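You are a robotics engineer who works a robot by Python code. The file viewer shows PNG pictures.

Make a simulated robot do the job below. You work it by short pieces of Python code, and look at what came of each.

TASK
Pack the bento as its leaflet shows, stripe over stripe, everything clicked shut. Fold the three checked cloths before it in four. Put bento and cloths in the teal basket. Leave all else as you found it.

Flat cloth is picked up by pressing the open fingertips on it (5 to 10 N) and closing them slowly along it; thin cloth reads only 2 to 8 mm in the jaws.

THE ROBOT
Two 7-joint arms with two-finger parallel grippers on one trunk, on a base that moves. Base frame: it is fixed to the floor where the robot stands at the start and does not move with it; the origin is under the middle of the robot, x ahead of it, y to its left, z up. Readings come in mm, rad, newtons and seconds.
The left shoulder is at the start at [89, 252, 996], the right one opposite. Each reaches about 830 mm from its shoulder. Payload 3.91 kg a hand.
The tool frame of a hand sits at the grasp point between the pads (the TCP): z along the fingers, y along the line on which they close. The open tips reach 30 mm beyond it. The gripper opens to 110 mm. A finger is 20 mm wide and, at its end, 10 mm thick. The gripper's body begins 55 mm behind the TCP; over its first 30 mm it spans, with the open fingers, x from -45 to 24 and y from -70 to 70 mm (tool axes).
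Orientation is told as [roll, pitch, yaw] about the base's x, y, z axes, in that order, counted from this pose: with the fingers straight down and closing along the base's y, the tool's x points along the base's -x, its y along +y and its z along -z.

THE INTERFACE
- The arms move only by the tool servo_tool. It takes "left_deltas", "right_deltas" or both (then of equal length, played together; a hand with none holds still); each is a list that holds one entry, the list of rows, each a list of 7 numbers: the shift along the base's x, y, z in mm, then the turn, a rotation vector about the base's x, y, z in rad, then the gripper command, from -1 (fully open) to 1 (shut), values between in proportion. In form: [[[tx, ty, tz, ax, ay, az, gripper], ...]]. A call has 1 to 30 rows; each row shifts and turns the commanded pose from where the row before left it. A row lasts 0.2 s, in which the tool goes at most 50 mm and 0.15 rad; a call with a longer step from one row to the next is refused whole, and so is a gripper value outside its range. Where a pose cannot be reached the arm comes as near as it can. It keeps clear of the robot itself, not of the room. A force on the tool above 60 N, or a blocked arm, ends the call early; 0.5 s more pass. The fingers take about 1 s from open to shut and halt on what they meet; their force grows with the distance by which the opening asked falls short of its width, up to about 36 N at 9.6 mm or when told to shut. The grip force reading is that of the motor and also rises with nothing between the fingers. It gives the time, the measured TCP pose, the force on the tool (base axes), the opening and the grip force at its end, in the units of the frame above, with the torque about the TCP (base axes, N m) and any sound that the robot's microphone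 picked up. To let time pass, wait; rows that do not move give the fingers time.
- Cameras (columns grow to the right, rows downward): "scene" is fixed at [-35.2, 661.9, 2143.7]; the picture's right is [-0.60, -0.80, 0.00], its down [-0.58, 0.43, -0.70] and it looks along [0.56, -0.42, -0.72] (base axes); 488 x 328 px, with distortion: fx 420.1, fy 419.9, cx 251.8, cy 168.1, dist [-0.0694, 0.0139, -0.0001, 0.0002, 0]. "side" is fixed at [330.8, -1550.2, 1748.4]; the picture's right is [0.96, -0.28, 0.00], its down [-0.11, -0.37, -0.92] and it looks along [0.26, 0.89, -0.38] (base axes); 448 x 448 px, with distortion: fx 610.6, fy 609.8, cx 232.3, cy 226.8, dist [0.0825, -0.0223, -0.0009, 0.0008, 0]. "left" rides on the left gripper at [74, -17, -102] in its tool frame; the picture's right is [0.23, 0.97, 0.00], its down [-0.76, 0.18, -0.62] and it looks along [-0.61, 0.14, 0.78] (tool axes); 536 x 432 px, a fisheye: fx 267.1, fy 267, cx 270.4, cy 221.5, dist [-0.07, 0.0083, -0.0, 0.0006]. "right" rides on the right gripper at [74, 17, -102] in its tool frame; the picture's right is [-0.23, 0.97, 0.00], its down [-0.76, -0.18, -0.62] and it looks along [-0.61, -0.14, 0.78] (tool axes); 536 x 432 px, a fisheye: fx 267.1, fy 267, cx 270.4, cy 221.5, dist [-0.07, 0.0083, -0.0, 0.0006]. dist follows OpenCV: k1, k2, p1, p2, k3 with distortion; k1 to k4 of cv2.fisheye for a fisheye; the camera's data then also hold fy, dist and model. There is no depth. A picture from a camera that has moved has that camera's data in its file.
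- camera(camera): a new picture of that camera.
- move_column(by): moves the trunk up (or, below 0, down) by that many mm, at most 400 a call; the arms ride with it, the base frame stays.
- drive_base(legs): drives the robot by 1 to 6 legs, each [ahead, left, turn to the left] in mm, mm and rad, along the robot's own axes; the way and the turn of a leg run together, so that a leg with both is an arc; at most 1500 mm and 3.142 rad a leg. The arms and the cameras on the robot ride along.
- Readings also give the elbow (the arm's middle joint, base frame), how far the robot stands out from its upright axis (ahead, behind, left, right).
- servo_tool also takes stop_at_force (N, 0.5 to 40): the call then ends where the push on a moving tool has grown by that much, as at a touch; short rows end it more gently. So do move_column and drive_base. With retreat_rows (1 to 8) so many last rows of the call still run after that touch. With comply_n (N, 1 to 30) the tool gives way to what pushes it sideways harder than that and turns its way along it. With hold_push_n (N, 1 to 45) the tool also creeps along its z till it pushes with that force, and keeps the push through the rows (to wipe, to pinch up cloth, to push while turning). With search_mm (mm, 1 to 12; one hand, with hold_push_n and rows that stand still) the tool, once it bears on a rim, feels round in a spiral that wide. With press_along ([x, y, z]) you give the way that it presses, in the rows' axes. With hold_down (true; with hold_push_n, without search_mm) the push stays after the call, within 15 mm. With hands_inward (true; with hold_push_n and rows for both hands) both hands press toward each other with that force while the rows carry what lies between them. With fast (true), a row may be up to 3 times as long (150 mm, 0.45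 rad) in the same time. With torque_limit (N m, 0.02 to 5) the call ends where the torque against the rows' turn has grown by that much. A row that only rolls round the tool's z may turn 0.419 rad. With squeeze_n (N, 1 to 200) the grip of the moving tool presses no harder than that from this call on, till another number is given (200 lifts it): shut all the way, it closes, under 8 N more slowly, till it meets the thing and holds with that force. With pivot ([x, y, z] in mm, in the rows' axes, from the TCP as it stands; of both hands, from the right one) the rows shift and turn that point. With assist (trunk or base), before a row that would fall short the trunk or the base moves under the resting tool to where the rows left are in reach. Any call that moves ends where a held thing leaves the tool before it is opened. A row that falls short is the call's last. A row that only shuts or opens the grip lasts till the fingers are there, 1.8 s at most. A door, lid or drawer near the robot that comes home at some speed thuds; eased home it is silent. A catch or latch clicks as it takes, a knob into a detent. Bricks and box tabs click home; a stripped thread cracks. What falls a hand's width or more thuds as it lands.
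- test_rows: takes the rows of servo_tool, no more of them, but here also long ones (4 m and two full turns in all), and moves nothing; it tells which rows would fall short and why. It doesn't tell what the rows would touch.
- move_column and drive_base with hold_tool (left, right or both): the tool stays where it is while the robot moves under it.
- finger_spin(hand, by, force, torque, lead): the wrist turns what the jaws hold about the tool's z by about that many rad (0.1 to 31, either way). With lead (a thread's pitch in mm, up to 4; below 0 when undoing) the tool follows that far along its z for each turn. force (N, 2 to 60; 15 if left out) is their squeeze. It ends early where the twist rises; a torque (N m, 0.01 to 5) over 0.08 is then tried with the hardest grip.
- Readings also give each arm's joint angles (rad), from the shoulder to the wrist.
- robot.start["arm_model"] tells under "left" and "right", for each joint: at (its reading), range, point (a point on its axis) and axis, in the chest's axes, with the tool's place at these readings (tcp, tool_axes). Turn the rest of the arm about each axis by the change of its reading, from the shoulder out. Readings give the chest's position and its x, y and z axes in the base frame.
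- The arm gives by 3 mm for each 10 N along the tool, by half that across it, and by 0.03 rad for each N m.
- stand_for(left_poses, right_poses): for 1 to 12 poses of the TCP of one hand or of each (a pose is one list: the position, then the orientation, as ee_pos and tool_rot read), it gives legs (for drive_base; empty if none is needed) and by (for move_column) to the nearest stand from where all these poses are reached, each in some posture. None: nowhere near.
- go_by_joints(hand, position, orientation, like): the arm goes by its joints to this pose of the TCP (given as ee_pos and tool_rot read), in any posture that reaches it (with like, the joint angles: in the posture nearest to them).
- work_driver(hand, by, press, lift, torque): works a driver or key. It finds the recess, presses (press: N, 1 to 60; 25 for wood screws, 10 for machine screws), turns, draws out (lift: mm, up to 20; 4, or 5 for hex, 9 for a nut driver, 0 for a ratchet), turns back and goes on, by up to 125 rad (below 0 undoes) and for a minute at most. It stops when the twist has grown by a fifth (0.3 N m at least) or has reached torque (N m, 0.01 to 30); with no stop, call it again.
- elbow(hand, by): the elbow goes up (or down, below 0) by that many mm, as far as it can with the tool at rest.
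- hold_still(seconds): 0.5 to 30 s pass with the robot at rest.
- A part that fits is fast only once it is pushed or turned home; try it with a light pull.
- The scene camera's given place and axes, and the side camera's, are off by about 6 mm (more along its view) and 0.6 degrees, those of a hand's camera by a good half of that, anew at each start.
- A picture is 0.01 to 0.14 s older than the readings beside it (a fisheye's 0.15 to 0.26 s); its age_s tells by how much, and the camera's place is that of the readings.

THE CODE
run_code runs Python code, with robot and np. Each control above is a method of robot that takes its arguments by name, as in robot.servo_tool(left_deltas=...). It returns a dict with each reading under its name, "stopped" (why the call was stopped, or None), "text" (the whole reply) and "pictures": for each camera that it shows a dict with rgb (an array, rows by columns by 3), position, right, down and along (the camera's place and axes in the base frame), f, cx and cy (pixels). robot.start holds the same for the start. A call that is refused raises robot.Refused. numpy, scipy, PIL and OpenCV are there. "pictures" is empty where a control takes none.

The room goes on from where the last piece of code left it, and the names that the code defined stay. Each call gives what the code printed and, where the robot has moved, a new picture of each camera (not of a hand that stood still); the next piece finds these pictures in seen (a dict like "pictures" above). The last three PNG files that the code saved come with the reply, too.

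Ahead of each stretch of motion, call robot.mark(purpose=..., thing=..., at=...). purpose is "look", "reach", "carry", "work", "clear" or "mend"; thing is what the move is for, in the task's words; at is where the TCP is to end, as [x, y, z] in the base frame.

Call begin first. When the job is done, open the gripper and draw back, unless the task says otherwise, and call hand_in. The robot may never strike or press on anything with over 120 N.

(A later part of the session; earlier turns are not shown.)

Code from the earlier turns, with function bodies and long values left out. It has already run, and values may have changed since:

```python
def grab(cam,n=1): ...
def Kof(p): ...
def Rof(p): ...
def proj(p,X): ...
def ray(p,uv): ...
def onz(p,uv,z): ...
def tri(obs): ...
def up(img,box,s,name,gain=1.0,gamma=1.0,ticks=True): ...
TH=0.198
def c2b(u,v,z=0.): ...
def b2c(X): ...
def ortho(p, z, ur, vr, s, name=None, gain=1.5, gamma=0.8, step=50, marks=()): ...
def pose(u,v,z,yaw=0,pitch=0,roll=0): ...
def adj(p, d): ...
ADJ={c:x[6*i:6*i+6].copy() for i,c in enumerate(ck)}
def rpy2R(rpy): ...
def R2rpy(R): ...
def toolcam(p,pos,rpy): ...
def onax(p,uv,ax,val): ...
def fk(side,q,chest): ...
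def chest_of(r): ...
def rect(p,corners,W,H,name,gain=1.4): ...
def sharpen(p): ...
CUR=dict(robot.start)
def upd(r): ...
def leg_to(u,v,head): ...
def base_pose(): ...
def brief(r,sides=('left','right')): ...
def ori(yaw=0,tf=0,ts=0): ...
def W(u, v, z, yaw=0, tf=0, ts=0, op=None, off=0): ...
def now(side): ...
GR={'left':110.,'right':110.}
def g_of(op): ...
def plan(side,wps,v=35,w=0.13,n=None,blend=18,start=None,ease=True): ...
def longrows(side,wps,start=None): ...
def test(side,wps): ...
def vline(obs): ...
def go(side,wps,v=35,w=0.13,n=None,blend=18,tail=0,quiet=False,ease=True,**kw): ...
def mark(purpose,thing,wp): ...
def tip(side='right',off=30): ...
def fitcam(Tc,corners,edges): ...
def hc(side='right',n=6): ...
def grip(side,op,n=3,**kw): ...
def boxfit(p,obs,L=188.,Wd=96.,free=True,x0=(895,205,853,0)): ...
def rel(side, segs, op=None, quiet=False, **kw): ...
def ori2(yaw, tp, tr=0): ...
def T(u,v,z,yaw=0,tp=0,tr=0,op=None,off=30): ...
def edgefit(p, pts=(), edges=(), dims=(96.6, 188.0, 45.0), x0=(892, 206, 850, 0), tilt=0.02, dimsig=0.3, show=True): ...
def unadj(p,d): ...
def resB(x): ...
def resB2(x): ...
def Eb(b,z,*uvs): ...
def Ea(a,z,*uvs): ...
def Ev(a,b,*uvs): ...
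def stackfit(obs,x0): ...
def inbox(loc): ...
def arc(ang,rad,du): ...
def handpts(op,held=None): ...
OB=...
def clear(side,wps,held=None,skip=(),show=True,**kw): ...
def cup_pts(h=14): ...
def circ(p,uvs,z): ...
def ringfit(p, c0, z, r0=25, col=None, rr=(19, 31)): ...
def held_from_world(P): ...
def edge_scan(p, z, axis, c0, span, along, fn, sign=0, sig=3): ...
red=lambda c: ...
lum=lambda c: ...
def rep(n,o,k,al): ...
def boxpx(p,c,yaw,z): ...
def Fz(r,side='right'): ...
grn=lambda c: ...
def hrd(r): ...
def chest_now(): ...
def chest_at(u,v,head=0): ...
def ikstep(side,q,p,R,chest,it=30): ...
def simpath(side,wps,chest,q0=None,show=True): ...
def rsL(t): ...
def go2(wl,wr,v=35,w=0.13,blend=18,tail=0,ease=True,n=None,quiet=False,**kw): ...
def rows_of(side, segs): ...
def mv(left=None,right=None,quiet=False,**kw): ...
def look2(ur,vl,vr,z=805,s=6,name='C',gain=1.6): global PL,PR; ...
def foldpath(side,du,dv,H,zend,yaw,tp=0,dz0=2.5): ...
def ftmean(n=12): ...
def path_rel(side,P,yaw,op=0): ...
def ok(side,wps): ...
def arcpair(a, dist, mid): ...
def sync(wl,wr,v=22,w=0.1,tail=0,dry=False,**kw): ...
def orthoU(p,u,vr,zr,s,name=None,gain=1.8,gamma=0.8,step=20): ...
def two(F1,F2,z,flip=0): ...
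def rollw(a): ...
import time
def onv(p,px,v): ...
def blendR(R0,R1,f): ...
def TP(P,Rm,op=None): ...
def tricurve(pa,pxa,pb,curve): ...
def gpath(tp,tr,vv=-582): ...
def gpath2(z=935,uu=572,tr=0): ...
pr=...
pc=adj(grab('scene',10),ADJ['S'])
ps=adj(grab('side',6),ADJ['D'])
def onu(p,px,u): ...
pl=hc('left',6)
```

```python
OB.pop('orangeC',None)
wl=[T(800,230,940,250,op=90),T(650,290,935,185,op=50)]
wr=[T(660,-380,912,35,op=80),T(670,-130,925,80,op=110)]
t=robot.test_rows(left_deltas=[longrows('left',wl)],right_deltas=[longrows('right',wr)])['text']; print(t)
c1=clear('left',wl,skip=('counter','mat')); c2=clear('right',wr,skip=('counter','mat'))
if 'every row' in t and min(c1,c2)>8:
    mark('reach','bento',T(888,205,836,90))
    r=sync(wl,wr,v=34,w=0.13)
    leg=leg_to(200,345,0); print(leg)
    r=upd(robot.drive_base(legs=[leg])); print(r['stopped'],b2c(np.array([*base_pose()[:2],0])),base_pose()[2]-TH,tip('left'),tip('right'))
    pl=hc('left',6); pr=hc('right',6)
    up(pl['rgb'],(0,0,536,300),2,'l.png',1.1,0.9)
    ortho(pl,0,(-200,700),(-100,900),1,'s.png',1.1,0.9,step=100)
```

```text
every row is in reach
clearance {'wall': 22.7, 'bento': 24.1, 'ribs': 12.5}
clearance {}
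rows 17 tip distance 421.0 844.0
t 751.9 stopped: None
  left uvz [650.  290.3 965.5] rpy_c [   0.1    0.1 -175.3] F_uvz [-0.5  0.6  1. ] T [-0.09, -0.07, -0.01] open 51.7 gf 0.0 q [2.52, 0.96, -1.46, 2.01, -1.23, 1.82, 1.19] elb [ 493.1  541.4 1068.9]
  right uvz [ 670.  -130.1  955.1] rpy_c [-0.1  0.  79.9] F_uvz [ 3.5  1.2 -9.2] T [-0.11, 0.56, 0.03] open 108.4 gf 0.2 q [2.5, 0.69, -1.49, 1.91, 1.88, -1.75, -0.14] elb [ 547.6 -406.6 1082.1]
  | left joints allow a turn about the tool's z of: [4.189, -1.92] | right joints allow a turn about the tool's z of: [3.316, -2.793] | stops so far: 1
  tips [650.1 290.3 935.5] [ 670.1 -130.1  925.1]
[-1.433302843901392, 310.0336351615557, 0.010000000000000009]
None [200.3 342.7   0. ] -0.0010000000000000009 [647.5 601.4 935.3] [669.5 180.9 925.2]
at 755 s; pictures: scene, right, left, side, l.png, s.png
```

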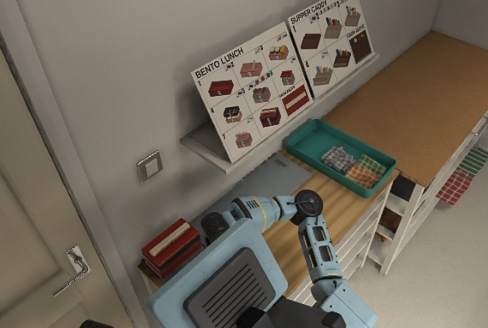

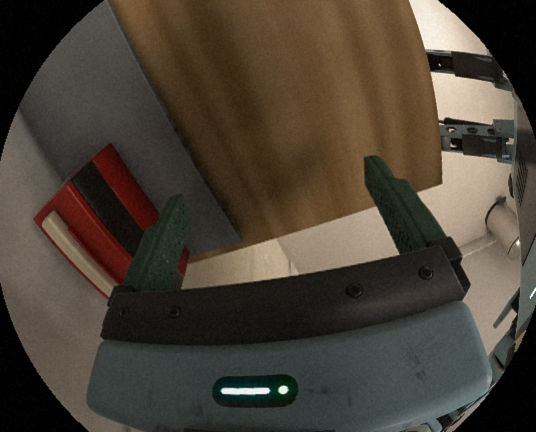

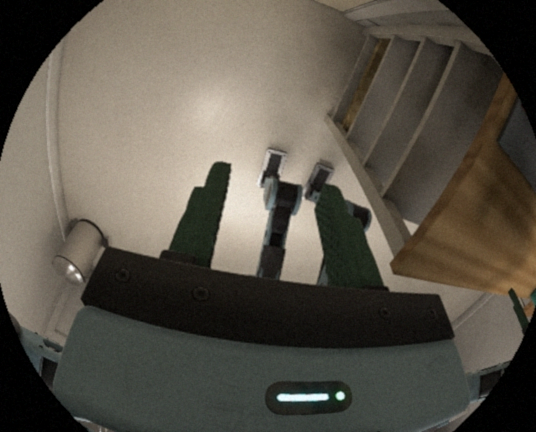

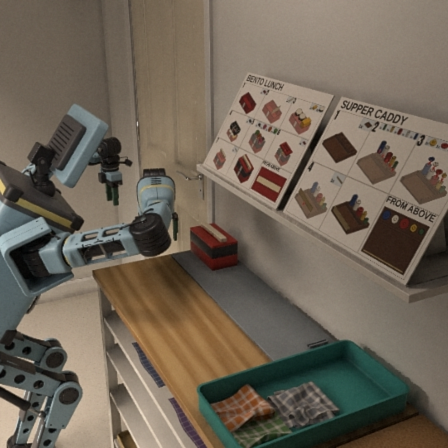

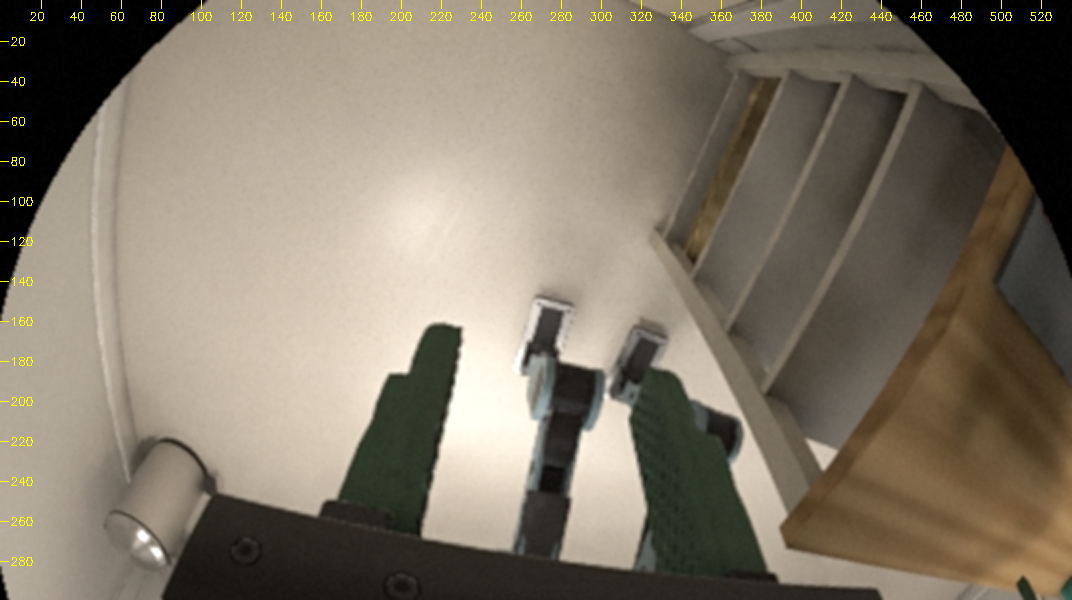

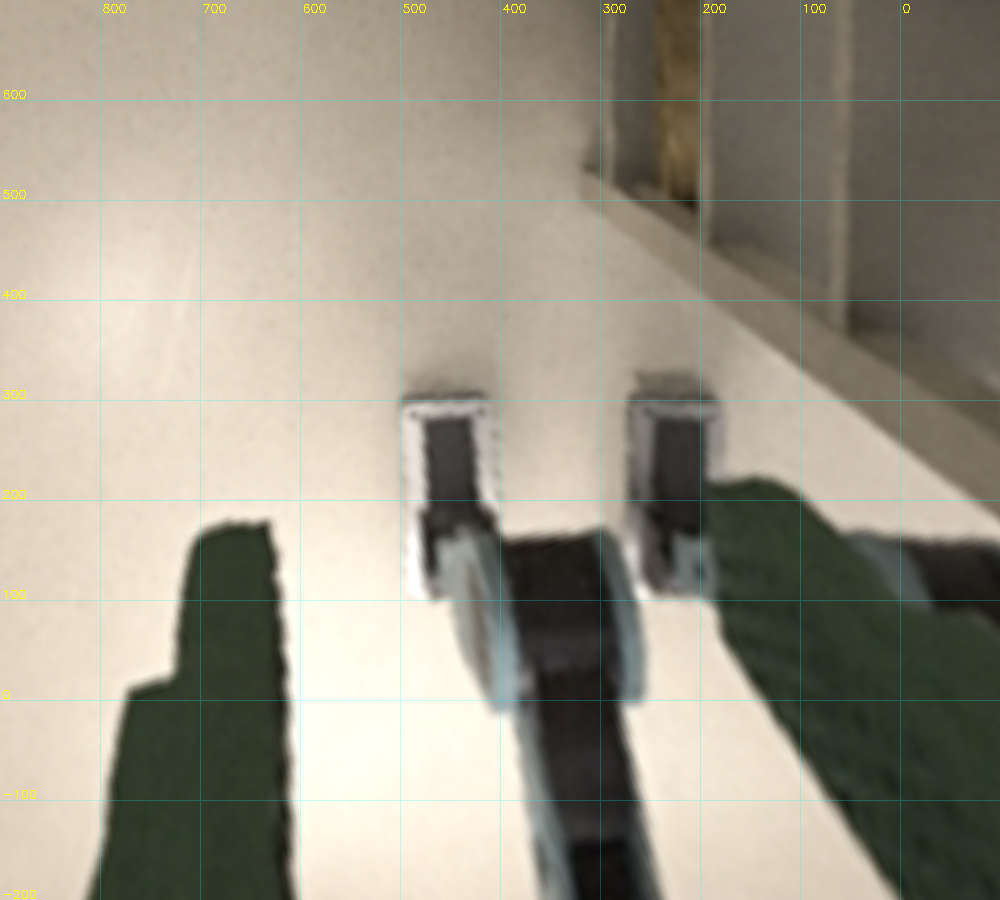

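```python
wp=[T(780,200,935,88,op=110),T(885,205,930,89.5,op=110)]
good=ok('right',wp); c=clear('right',wp,skip=('counter','mat'))
if good and c>8:
    r=go('right',wp,v=26,tail=3)
    pr=hc('right',8)
    ortho(pr,897,(810,970),(80,330),4,'r.png',1.8,0.8,step=10)
    print(tip('right'))
```

```text
clearance {'wall': 12.9, 'ribs': 14.6, 'switch': 20.6}
t 758.3 stopped: None
  right uvz [885.1 205.6 959.5] rpy_c [ 0.   0.  89.4] F_uvz [ 3.2  1.5 -9.7] T [-0.13, 0.52, 0.03] open 108.4 gf 0.3 q [2.44, 0.12, -1.53, 0.62, 1.66, -1.8, -1.04] elb [ 611.2   83.2 1075.9]
  | right joints allow a turn about the tool's z of: [4.014, -1.92] | stops so far: 1
[885.1 205.6 929.5]
at 758 s; pictures: scene, right, side, r.png
```

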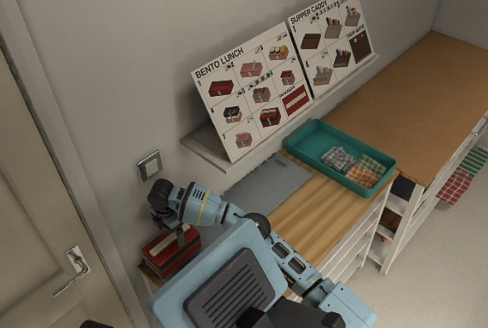

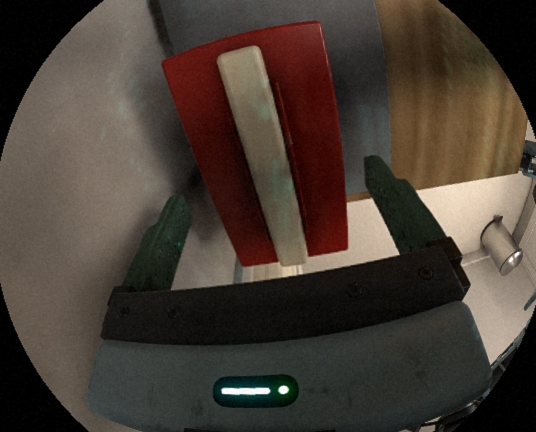

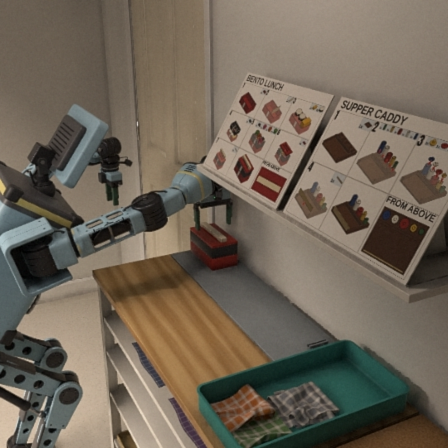

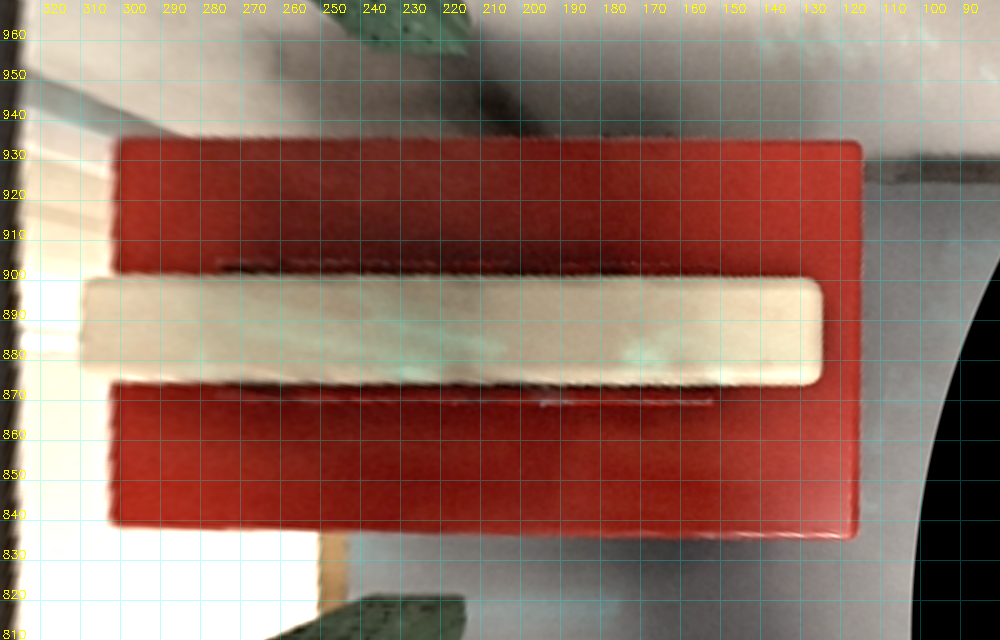

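```python
r=mv(right=[(1.3,1.4,-10,2,None),(0,0,-87,18,None)],stop_at_force=7)
if not r['stopped']:
    r=mv(right=[(0,0,0,3,80),(0,0,0,2,0),(0,0,0,1,None)])
    mark('carry','bento',T(868,-618,830,90))
    r=mv(right=[(0,0,14,3,None),(0,0,0,3,None)])
    ps=adj(grab('side',8),ADJ['D']); up(ps['rgb'],(175,190,265,280),10,'s.png',1.5,0.8)
    pc=adj(grab('scene',8),ADJ['S']); up(pc['rgb'],(130,200,220,290),10,'l.png',1.5,0.8)
```

```text
t 762.6 None []
   right tip [886.2 207.5 833.4] F [-0.1  0.1  0.2] T [-0.02, -0.01, 0.0] open 108.4 gf 0.1
t 764.4 None []
   right tip [886.2 207.4 833.5] F [-0.2 -0.3  0.2] T [0.01, -0.01, 0.0] open 99.8 gf 34.5
t 765.7 None []
   right tip [886.7 207.2 846.7] F [-0.1  0.  -6.6] T [-0.03, -0.0, 0.0] open 99.8 gf 33.4
at 766 s; pictures: scene, right, side, s.png, l.png
```

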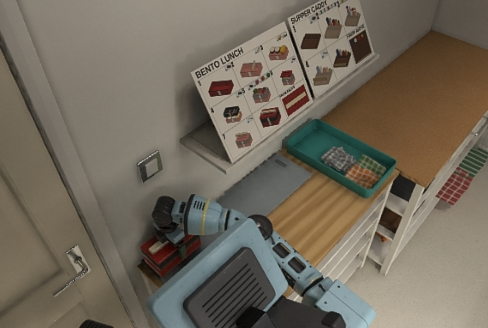

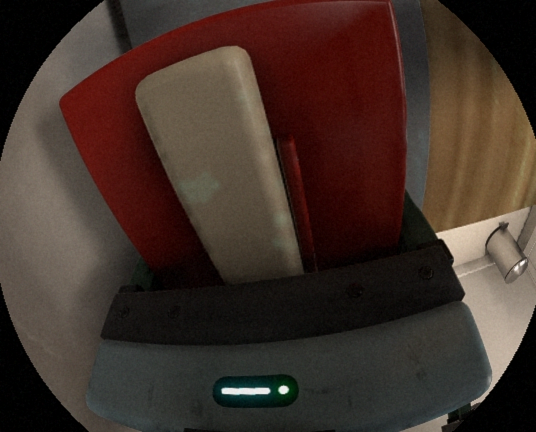

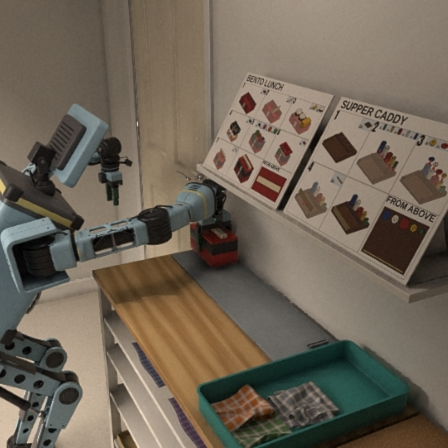

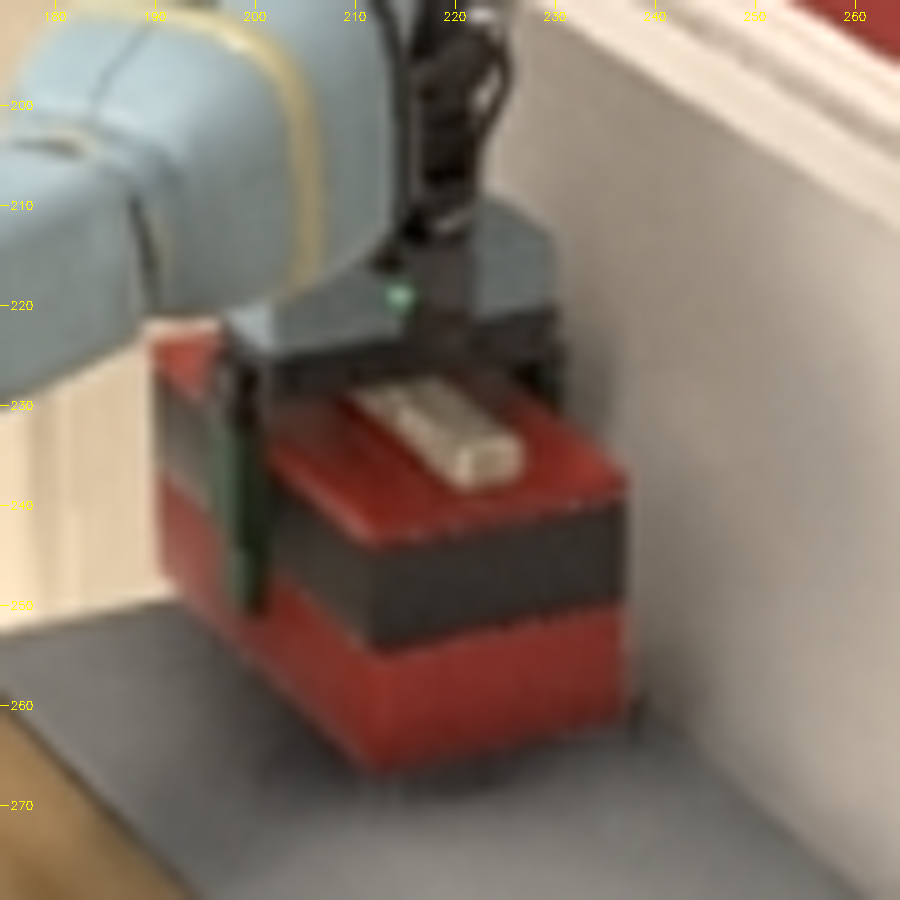

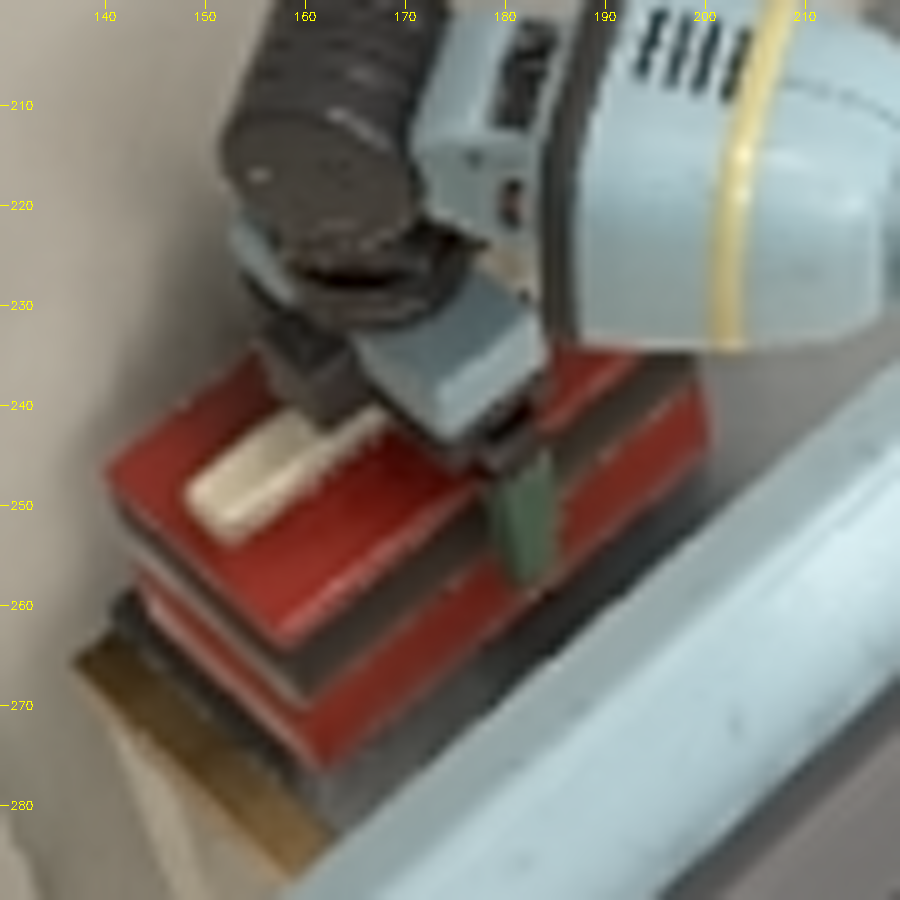

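```python
wp=[T(880,205,885,89.5),T(830,190,903,89.5),T(765,170,904,89.5)]
good=ok('right',wp)
if good:
    r=go('right',wp,v=20,blend=20)
    print(tip('right'))
    if not r['stopped']:
        leg=leg_to(200,-400,0); print(leg)
        r=upd(robot.drive_base(legs=[leg])); print(r['stopped'],b2c(np.array([*base_pose()[:2],0])),base_pose()[2]-TH,tip('left'),tip('right'),r['right_opening'],b2c(r['right_force']))
        pl=hc('left',6); pr=hc('right',6); ps=adj(grab('side',6),ADJ['D']); pc=adj(grab('scene',6),ADJ['S'])
        ortho(pr,856,(600,990),(-780,-450),2.5,'r.png',1.8,0.8,step=20)
        ortho(pl,860,(600,990),(-780,-450),2.5,'l.png',1.8,0.8,step=20)
```

```text
t 768.2 stopped: None
  right uvz [764.6 169.6 934.8] rpy_c [-0.2 -0.1 89.6] F_uvz [ 0.1  0.2 -6.2] T [-0.07, 0.02, -0.01] open 99.8 gf 33.4 q [2.41, 0.59, -1.51, 1.55, 1.75, -1.75, -0.58] elb [ 573.5  -65.3 1064. ]
  | right joints allow a turn about the tool's z of: [3.665, -2.443] | stops so far: 1
[764.7 169.7 904.8]
[0.08645901398221104, -743.0038729860618, 0.0010000000000000009]
None [ 192.8 -383.8    0. ] -0.010000000000000009 [ 647.3 -133.3  935.4] [ 760.2 -566.4  904.7] 99.8 [-0.  -0.5 -6.3]
at 775 s; pictures: scene, right, left, side, r.png, l.png
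```

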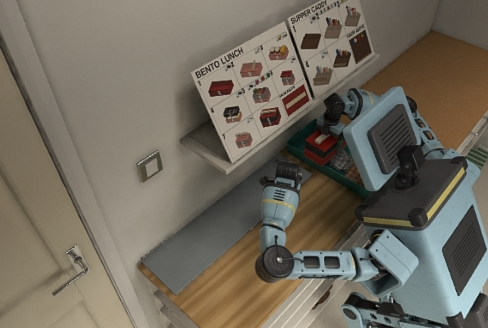

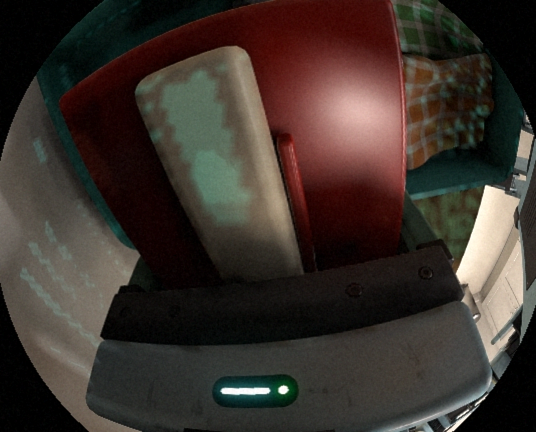

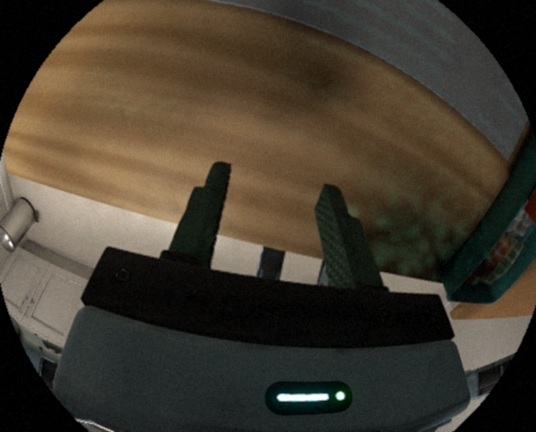

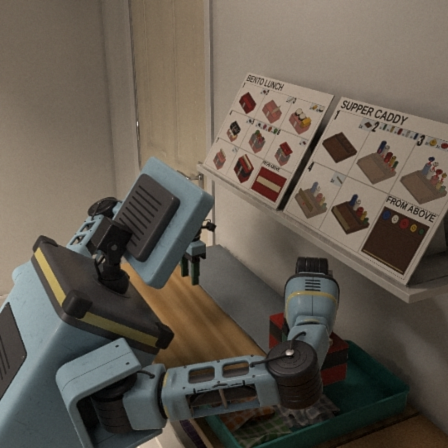

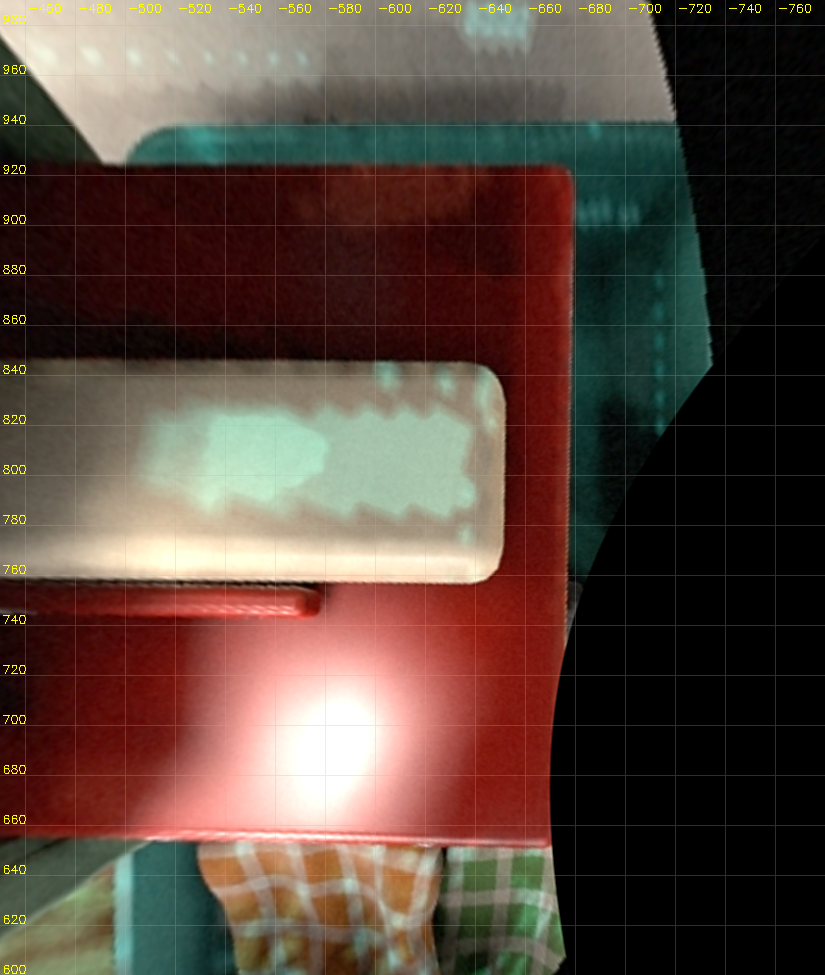

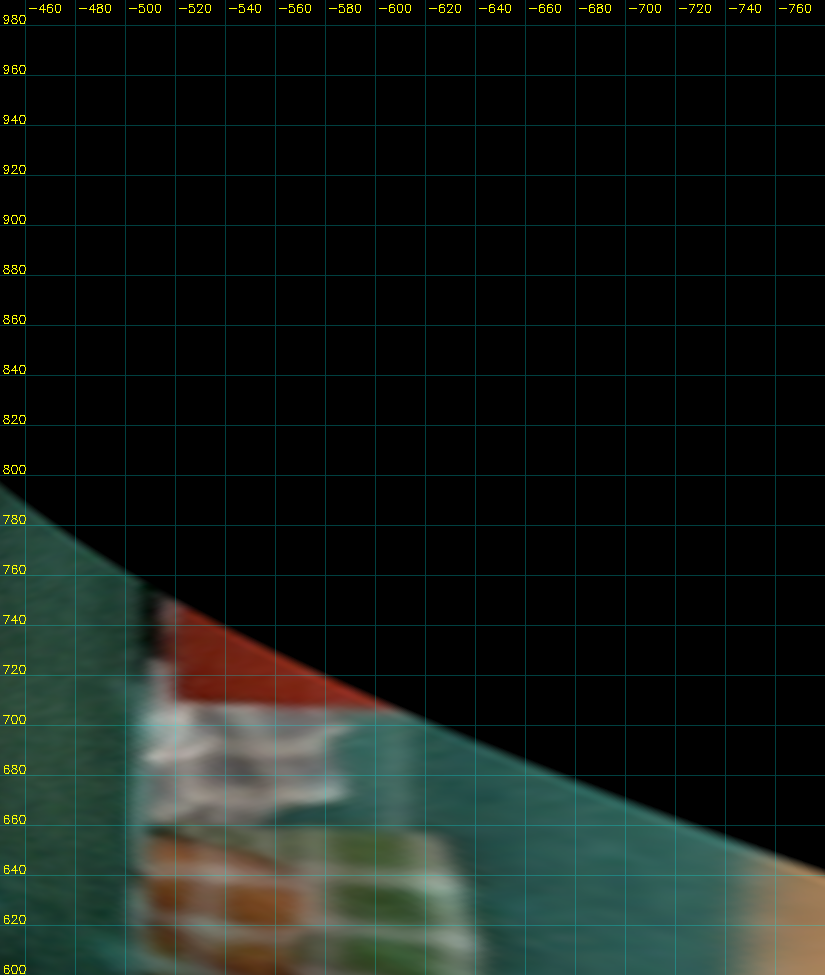

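```python
wp=[T(820,-605,904,89.5),T(860,-617,900,89.5),T(860,-617,886,89.5)]
good=ok('right',wp); c=clear('right',wp,skip=('counter','mat','bento','ribs'))
if good and c>10:
    mark('carry','bento',T(860,-617,830,89.5))
    r=go('right',wp,v=20,blend=10,tail=1)
    r=mv(right=[(0,0,-62,14,None)],stop_at_force=5)
    ps=adj(grab('side',6),ADJ['D']); up(ps['rgb'],(260,300,430,448),6,'s.png',1.5,0.8)
    pc=adj(grab('scene',8),ADJ['S']); up(pc['rgb'],(275,100,365,190),10,'l.png',1.5,0.8)
```

```text
clearance {}
t 777.0 stopped: None
  right uvz [ 859.7 -616.6  915.9] rpy_c [-0.2  0.  89.7] F_uvz [-0.2  0.  -6.4] T [-0.05, -0.02, 0.0] open 99.8 gf 33.4 q [2.39, 0.44, -1.57, 1.02, 1.67, -1.73, -0.99] elb [ 588.  -755.4 1054.9]
  | right joints allow a turn about the tool's z of: [4.014, -1.92] | stops so far: 1
t 780.6 stopped in row 14 (right hand): the force on the tool changed by as much as was asked; the commanded pose now lies on the row's line, as far along as the tool got []
   right tip [ 859.8 -616.6  828.5] F [-0.1  0.4 -4.7] T [-0.01, 0.12, 0.0] open 99.8 gf 33.8
at 781 s; pictures: scene, right, side, s.png, l.png
```

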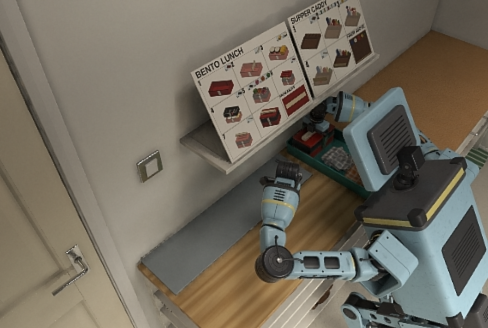

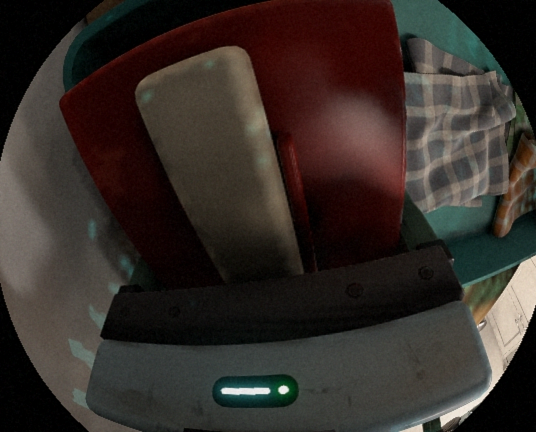

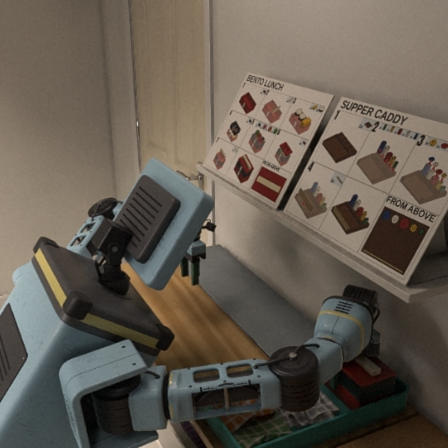

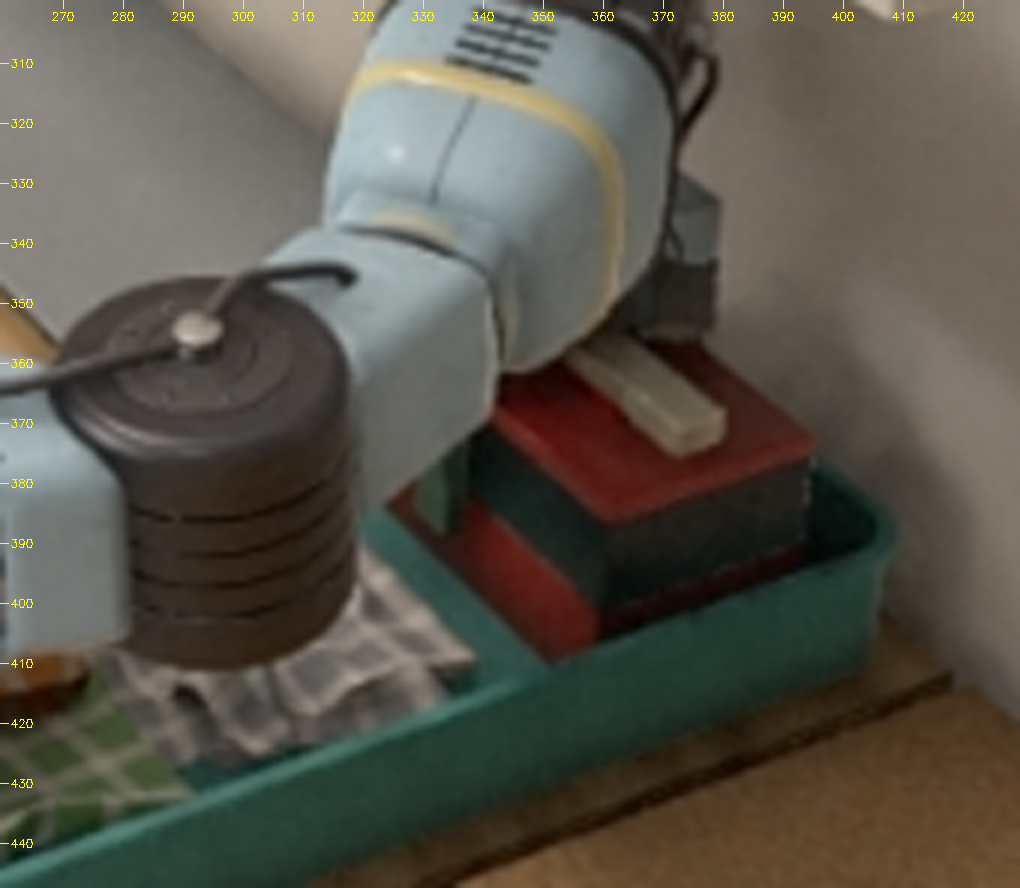

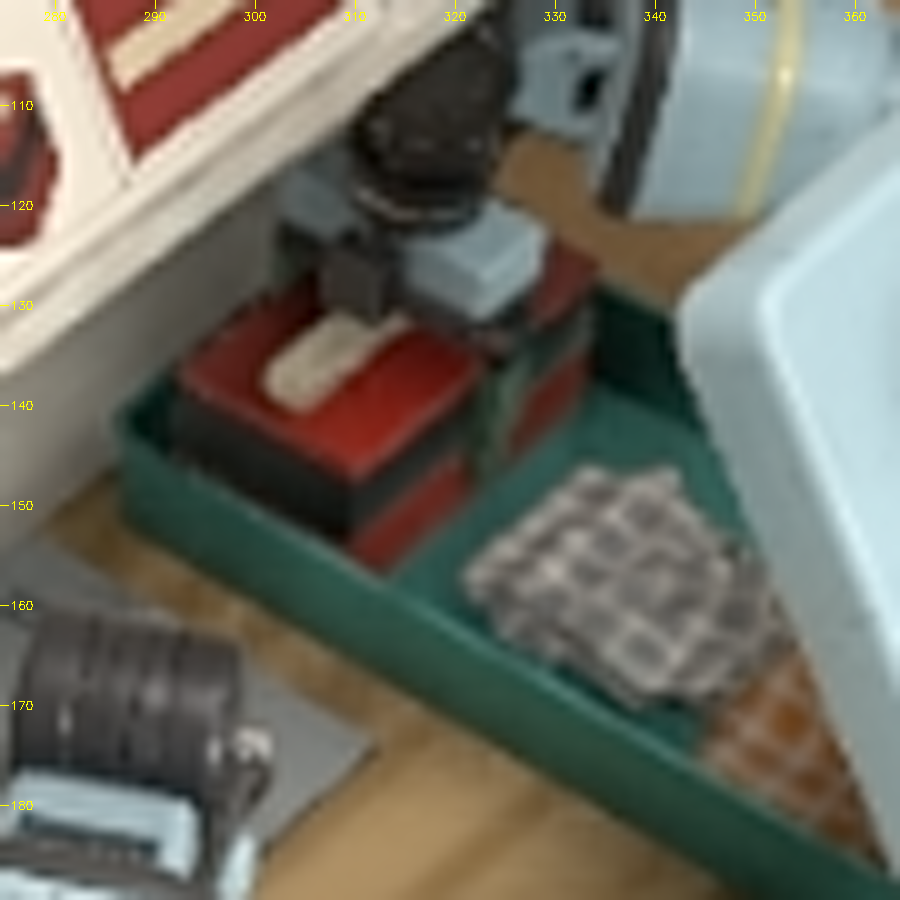

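```python
r=mv(right=[(0,0,-1.5,1,None),(0,0,0,1,None)])
mark('clear','bento',T(740,-575,905,90))
r=mv(right=[(0,0,0,2,110),(0,0,0,1,None)])
r=mv(right=[(0,0,70,12,None)],stop_at_force=5)
OB['bento']=(810,910,-713,-521,800,893); OB['ribs']=(842,878,-705,-529,890,908)
wp=[T(858,-617,914,89.5,0,-5,op=110),T(820,-612,916,90,0,-13,op=110),T(745,-590,912,90,0,-8,op=100),T(715,-570,905,88,0,0,op=60)]
good=ok('right',wp); c=clear('right',wp,skip=('counter','mat','bento'))
if good and c>4 and not r['stopped']:
    r=go('right',wp,v=18,blend=6,tail=3)
    pr=hc('right',8); ps=adj(grab('side',6),ADJ['D'])
    ortho(pr,808,(600,840),(-750,-490),3.5,'r.png',2.0,0.8,step=20)
    up(ps['rgb'],(260,300,430,448),6,'s.png',1.5,0.8)
```

```text
t 781.0 None []
   right tip [ 859.3 -616.3  828.5] F [ 0.8 -0.7 -3.2] T [0.04, 0.14, 0.01] open 99.8 gf 33.6
t 782.0 None []
   right tip [ 859.5 -616.   827.4] F [0.2 0.2 0.4] T [-0.02, 0.0, 0.01] open 110.0 gf 0.1
t 785.2 None []
   right tip [ 859.1 -616.4  897.1] F [ 0.1 -0.1 -0.3] T [0.01, 0.01, 0.0] open 110.0 gf 0.1
clearance {'shelf': 16.7, 'ribs': 16.3}
t 788.1 stopped: None
  right uvz [ 715.1 -569.7  934.7] rpy_c [-0.4  0.1 88.1] F_uvz [ 0.3 -0.2  0. ] T [0.02, 0.05, 0.0] open 60.1 gf 0.1 q [2.45, 0.67, -1.5, 1.75, 1.79, -1.75, -0.44] elb [ 549.5 -824.2 1063. ]
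  | right joints allow a turn about the tool's z of: [3.491, -2.443] | stops so far: 1
at 788 s; pictures: scene, right, side, r.png, s.png
```

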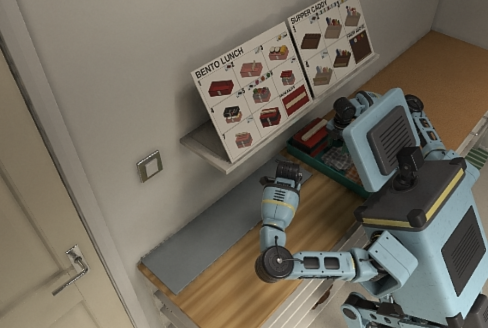

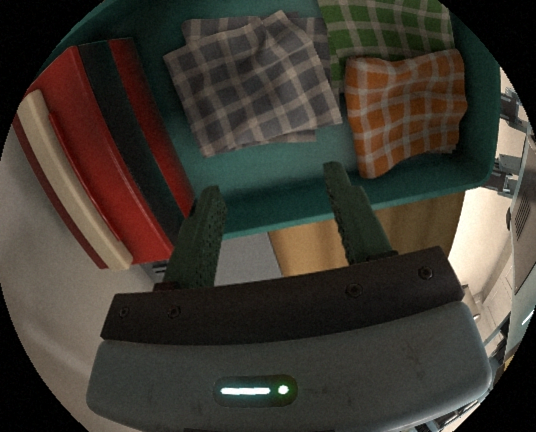

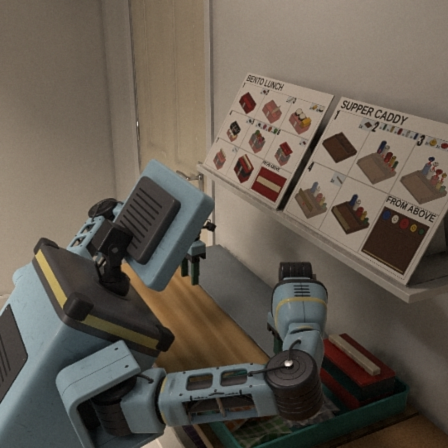

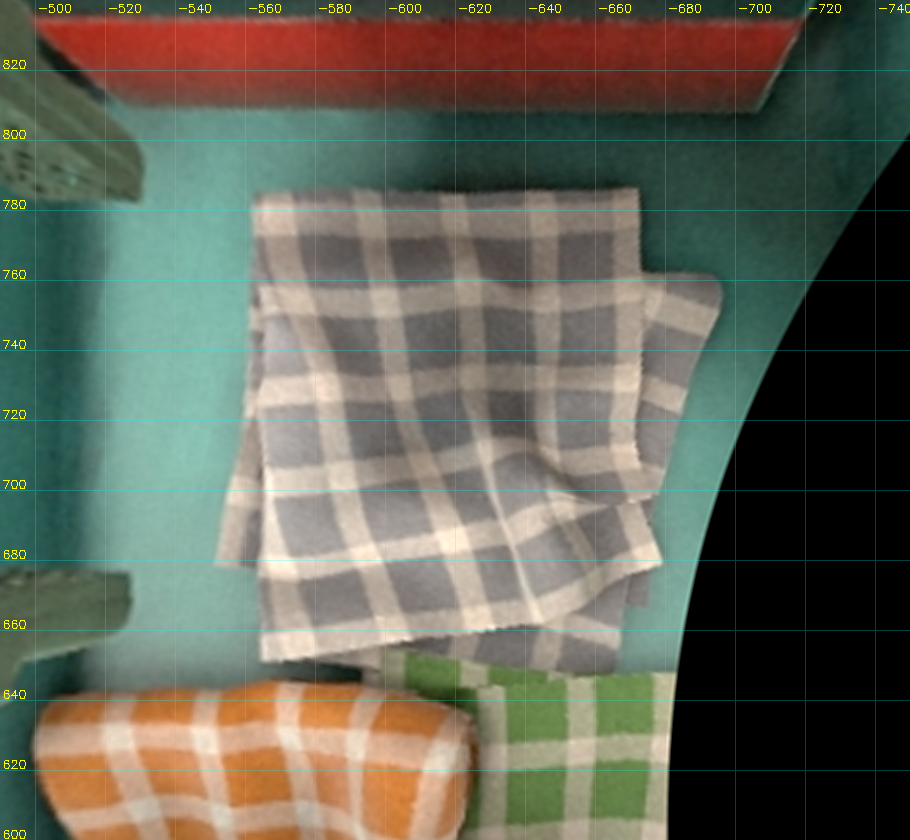

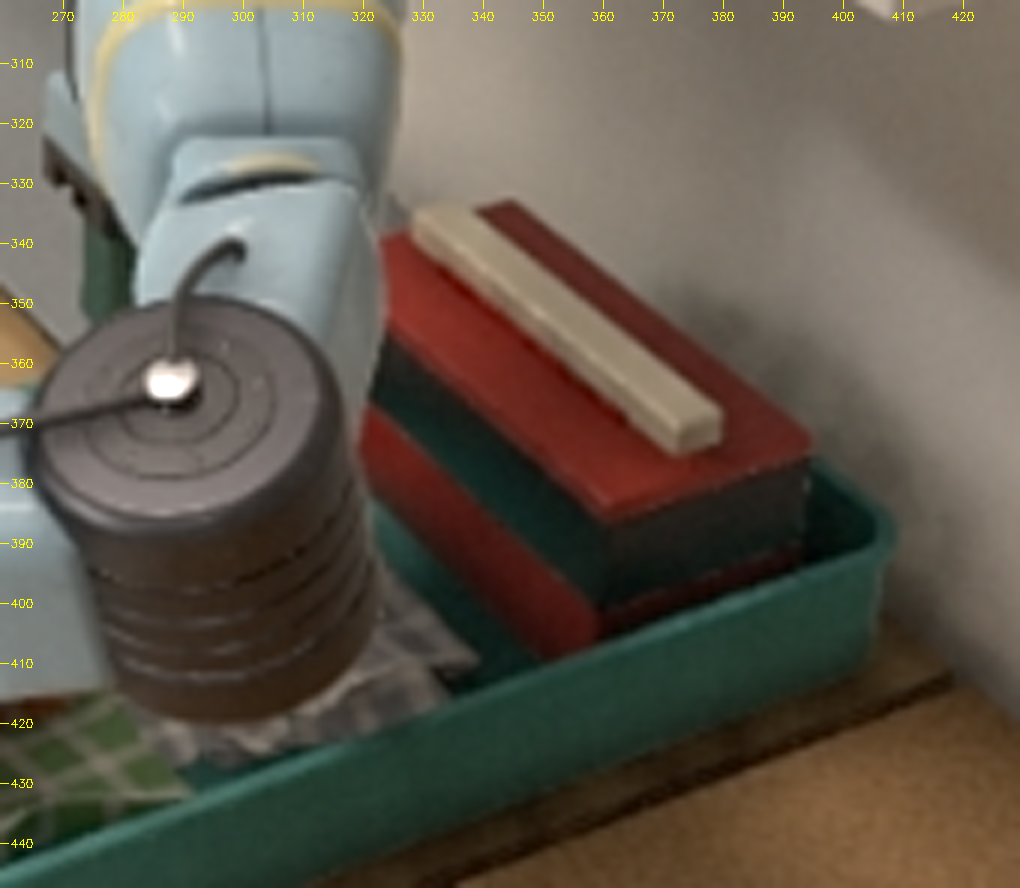

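```python
OB['orangeB']=(514,648,-636,-505,800,838)
def showlean(w): return b2c(-w[1][:,2]*100)
for yl,tpl,trl in [(0,8,-24),(0,5,-28),(270,24,8),(270,28,8)]:
    wl=[T(680,-330,915,(185+yl)/2 if yl else 110,op=20),T(735,-520,885,yl if yl else 20,tpl*.8,trl*.8,op=0),T(755,-580,850,yl,tpl,trl,op=0),T(755,-580,806,yl,tpl,trl,op=0),T(755,-580,806,yl,tpl,trl,op=0)]
    wr=[T(690,-640,900,50,op=40),T(672,-660,880,12,6,op=32),T(675,-650,850,10,8,op=32),T(675,-650,812,10,8,op=32),T(645,-650,820,0,8,op=0)]
    print(yl,showlean(wl[-1]),showlean(wr[-1]),robot.test_rows(left_deltas=[longrows('left',wl)],right_deltas=[longrows('right',wr)])['text'][:400])
    clear('left',wl,skip=('counter',)); clear('right',wr,skip=('counter',))
```

```text
0 [-12.7  40.7  90.5] [-13.9   0.   99. ] every row is in reach
clearance {'bento': 19.8, 'bkL': 0.6}
clearance {'orangeB': -2.5}
0 [-7.7 46.9 88. ] [-13.9   0.   99. ] every row is in reach
clearance {'bento': 16.1, 'bkL': 1.8}
clearance {'orangeB': -2.5}
270 [-13.9  40.3  90.5] [-13.9   0.   99. ] every row is in reach
clearance {'bento': 15.3, 'bkL': 21.5}
clearance {'orangeB': -2.5}
270 [-13.9  46.5  87.4] [-13.9   0.   99. ] every row is in reach
clearance {'bento': 15.3, 'bkL': 19.6}
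clearance {'orangeB': -2.5}
at 788 s; pictures: scene, side
```

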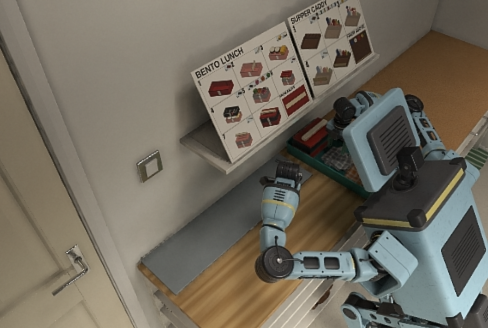

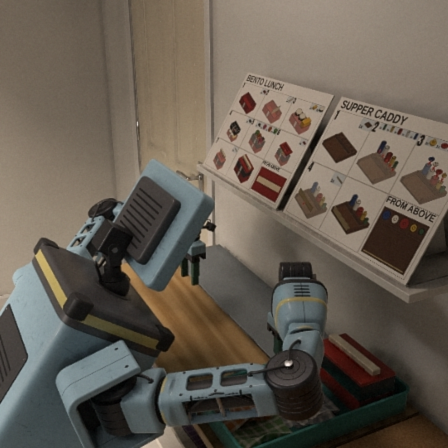

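```python
print(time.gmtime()[2:6],CUR['time_s'],tip('left'),tip('right'),GR)
from scipy.spatial import cKDTree
def gap(wL,wR):
    def pts(w,side):
        L=handpts(w[2] if w[2] is not None else 0).copy()
        return w[0]+L@w[1].T
    A=pts(wL,'left');B=pts(wR,'right'); d,i=cKDTree(B).query(A); k=d.argmin(); return round(float(d[k]),1),b2c(A[k]),b2c(B[i[k]])
for tpl,trl,pu,pv in [(24,8,755,-580),(28,6,758,-578),(30,5,760,-576)]:
    wL=T(pu,pv,812,270,tpl,trl,op=0)
    for wR in [T(675,-650,812,10,8,op=32),T(675,-650,850,10,8,op=32),T(675,-650,812,0,12,op=32),T(672,-660,880,12,6,op=32)]:
        print(tpl,gap(wL,wR))
```

```text
(23, 16, 33, 2) 788.1 [ 646.9 -132.7  935.1] [ 715.3 -569.8  904.7] {'left': 50, 'right': 60}
24 (7.5, array([ 691.7, -589.8,  900.6]), array([ 698.2, -593.1,  902.4]))
24 (22.6, array([ 687.5, -577.7,  927.7]), array([ 698.2, -593.1,  940.4]))
24 (13.3, array([ 691.7, -589.8,  900.6]), array([ 701.3, -598. ,  904.5]))
24 (41.6, array([ 682.6, -563.6,  959.4]), array([ 696.3, -601.7,  969.2]))
28 (12.5, array([ 697.4, -580.6,  903. ]), array([ 698.2, -593.1,  902.4]))
28 (29.0, array([ 694.3, -566.6,  929.3]), array([ 698.2, -593.1,  940.4]))
28 (17.9, array([ 697.4, -580.6,  903. ]), array([ 701.3, -598. ,  904.5]))
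28 (52.6, array([ 690.6, -550.2,  960. ]), array([ 696.3, -601.7,  969.2]))
30 (18.4, array([ 700.8, -574.9,  903.9]), array([ 698.2, -593.1,  902.4]))
30 (34.8, array([ 698.2, -560. ,  929.8]), array([ 698.2, -593.1,  940.4]))
30 (23.1, array([ 700.8, -574.9,  903.9]), array([ 701.3, -598. ,  904.5]))
30 (57.5, array([ 698.2, -560. ,  929.8]), array([ 696.3, -601.7,  969.2]))
at 788 s; pictures: none, as the robot has not moved
```

```python
wl=[T(680,-300,918,228,10,2,op=20),T(735,-480,895,268,27,4,op=0),T(760,-578,858,270,33,5,op=0),T(761,-584,838,270,33,5,op=0)]
wr=[T(695,-620,903,55,3,op=45),T(676,-655,892,15,9,op=34),T(672,-655,872,0,13,op=32),T(672,-655,866,0,13,op=32)]
print([gap(a,b)[0] for a,b in zip(wl,wr)],gap(T(761,-584,817,270,33,5,op=0),T(675,-650,812,0,13,op=32))[0])
fin_l=wl+[T(761,-584,815,270,33,5,op=0)]; fin_r=wr+[T(675,-650,812,0,13,op=32)]
t=robot.test_rows(left_deltas=[longrows('left',fin_l)],right_deltas=[longrows('right',fin_r)])['text']; print(t[:300])
c1=clear('left',fin_l,skip=('counter',)); c2=clear('right',fin_r,skip=('counter',))
if 'every row' in t and c1>8:
    mark('work','grey cloth',fin_l[-1])
    r=sync(wl,wr,v=26,w=0.12,tail=3)
    pr=hc('right',8); pl=hc('left',8)
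    ortho(pr,808,(600,820),(-730,-530),4.5,'r.png',2.2,0.8,step=20)
    up(pr['rgb'],(120,20,420,280),3.5,'s.png',2.2,0.8)
    up(pl['rgb'],(60,60,460,290),2.6,'l.png',2.2,0.8)
```

```text
[204.7, 116.0, 34.7, 38.7] 20.4
every row is in reach
clearance {'shelf': 20.3, 'bento': 5.1, 'bkL': 18.8}
clearance {'orangeB': 10.5}
at 788 s; pictures: scene, side
```

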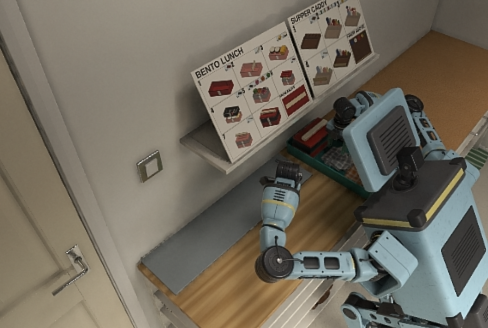

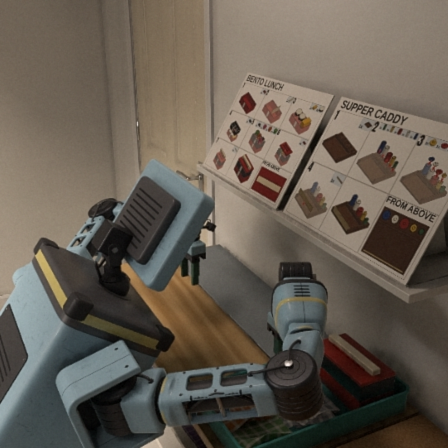

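```python
wl=[T(675,-300,912,228,10,4,op=20),T(730,-480,890,268,28,8,op=0),T(756,-574,856,270,34,10,op=0),T(757,-580,838,270,34,10,op=0)]
wr=[T(695,-620,903,55,3,op=45),T(676,-657,892,15,10,op=34),T(672,-657,872,0,15,op=32),T(672,-657,866,0,15,op=32)]
fin_l=wl+[T(757,-580,815,270,34,10,op=0)]; fin_r=wr+[T(675,-650,812,0,15,op=32)]
gp=[gap(a,b)[0] for a,b in zip(fin_l,fin_r)]; print(gp)
t=robot.test_rows(left_deltas=[longrows('left',fin_l)],right_deltas=[longrows('right',fin_r)])['text']; print(t[:300])
c1=clear('left',fin_l,skip=('counter',)); c2=clear('right',fin_r,skip=('counter',))
if 'every row' in t and c1>11 and min(gp)>18:
    mark('work','grey cloth',fin_l[-1])
    r=sync(wl,wr,v=26,w=0.12,tail=3)
    pr=hc('right',8); pl=hc('left',8)
    ortho(pr,808,(600,820),(-730,-530),4.5,'r.png',2.2,0.8,step=20)
    up(pr['rgb'],(120,20,420,280),3.5,'s.png',2.2,0.8)
    up(pl['rgb'],(60,60,460,290),2.6,'l.png',2.2,0.8)
```

```text
[205.9, 118.5, 42.2, 45.6, 23.4]
every row is in reach
clearance {'bento': 17.1, 'bkL': 13.5}
clearance {'orangeB': 9.4}
rows 20 tip distance 118.0 443.0
t 792.8 stopped: None
  left uvz [ 751.1 -563.7  862.9] rpy_c [ 10.  -34.1 -90. ] F_uvz [-0.3 -0.  -0.7] T [-0.05, -0.04, 0.03] open 0.0 gf 24.5 q [2.31, -0.0, -1.66, 1.33, -1.49, 0.9, 2.97] elb [ 616.1 -167.6 1032. ]
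  right uvz [ 664.7 -657.2  894.9] rpy_c [  0.4 -14.9   0.1] F_uvz [-2.  -0.5  4.3] T [0.03, -0.17, 0.0] open 32.0 gf 0.2 q [2.43, 1.08, -1.55, 2.2, 1.56, -1.56, 1.1] elb [ 456.2 -918.6 1037.1]
  | left joints allow a turn about the tool's z of: [5.934, 0.0] | right joints allow a turn about the tool's z of: [1.745, -4.014] | stops so far: 1
  tips [ 756.3 -580.2  838.4] [ 672.4 -657.   865.9]
at 793 s; pictures: scene, right, left, side, r.png, s.png, l.png
```

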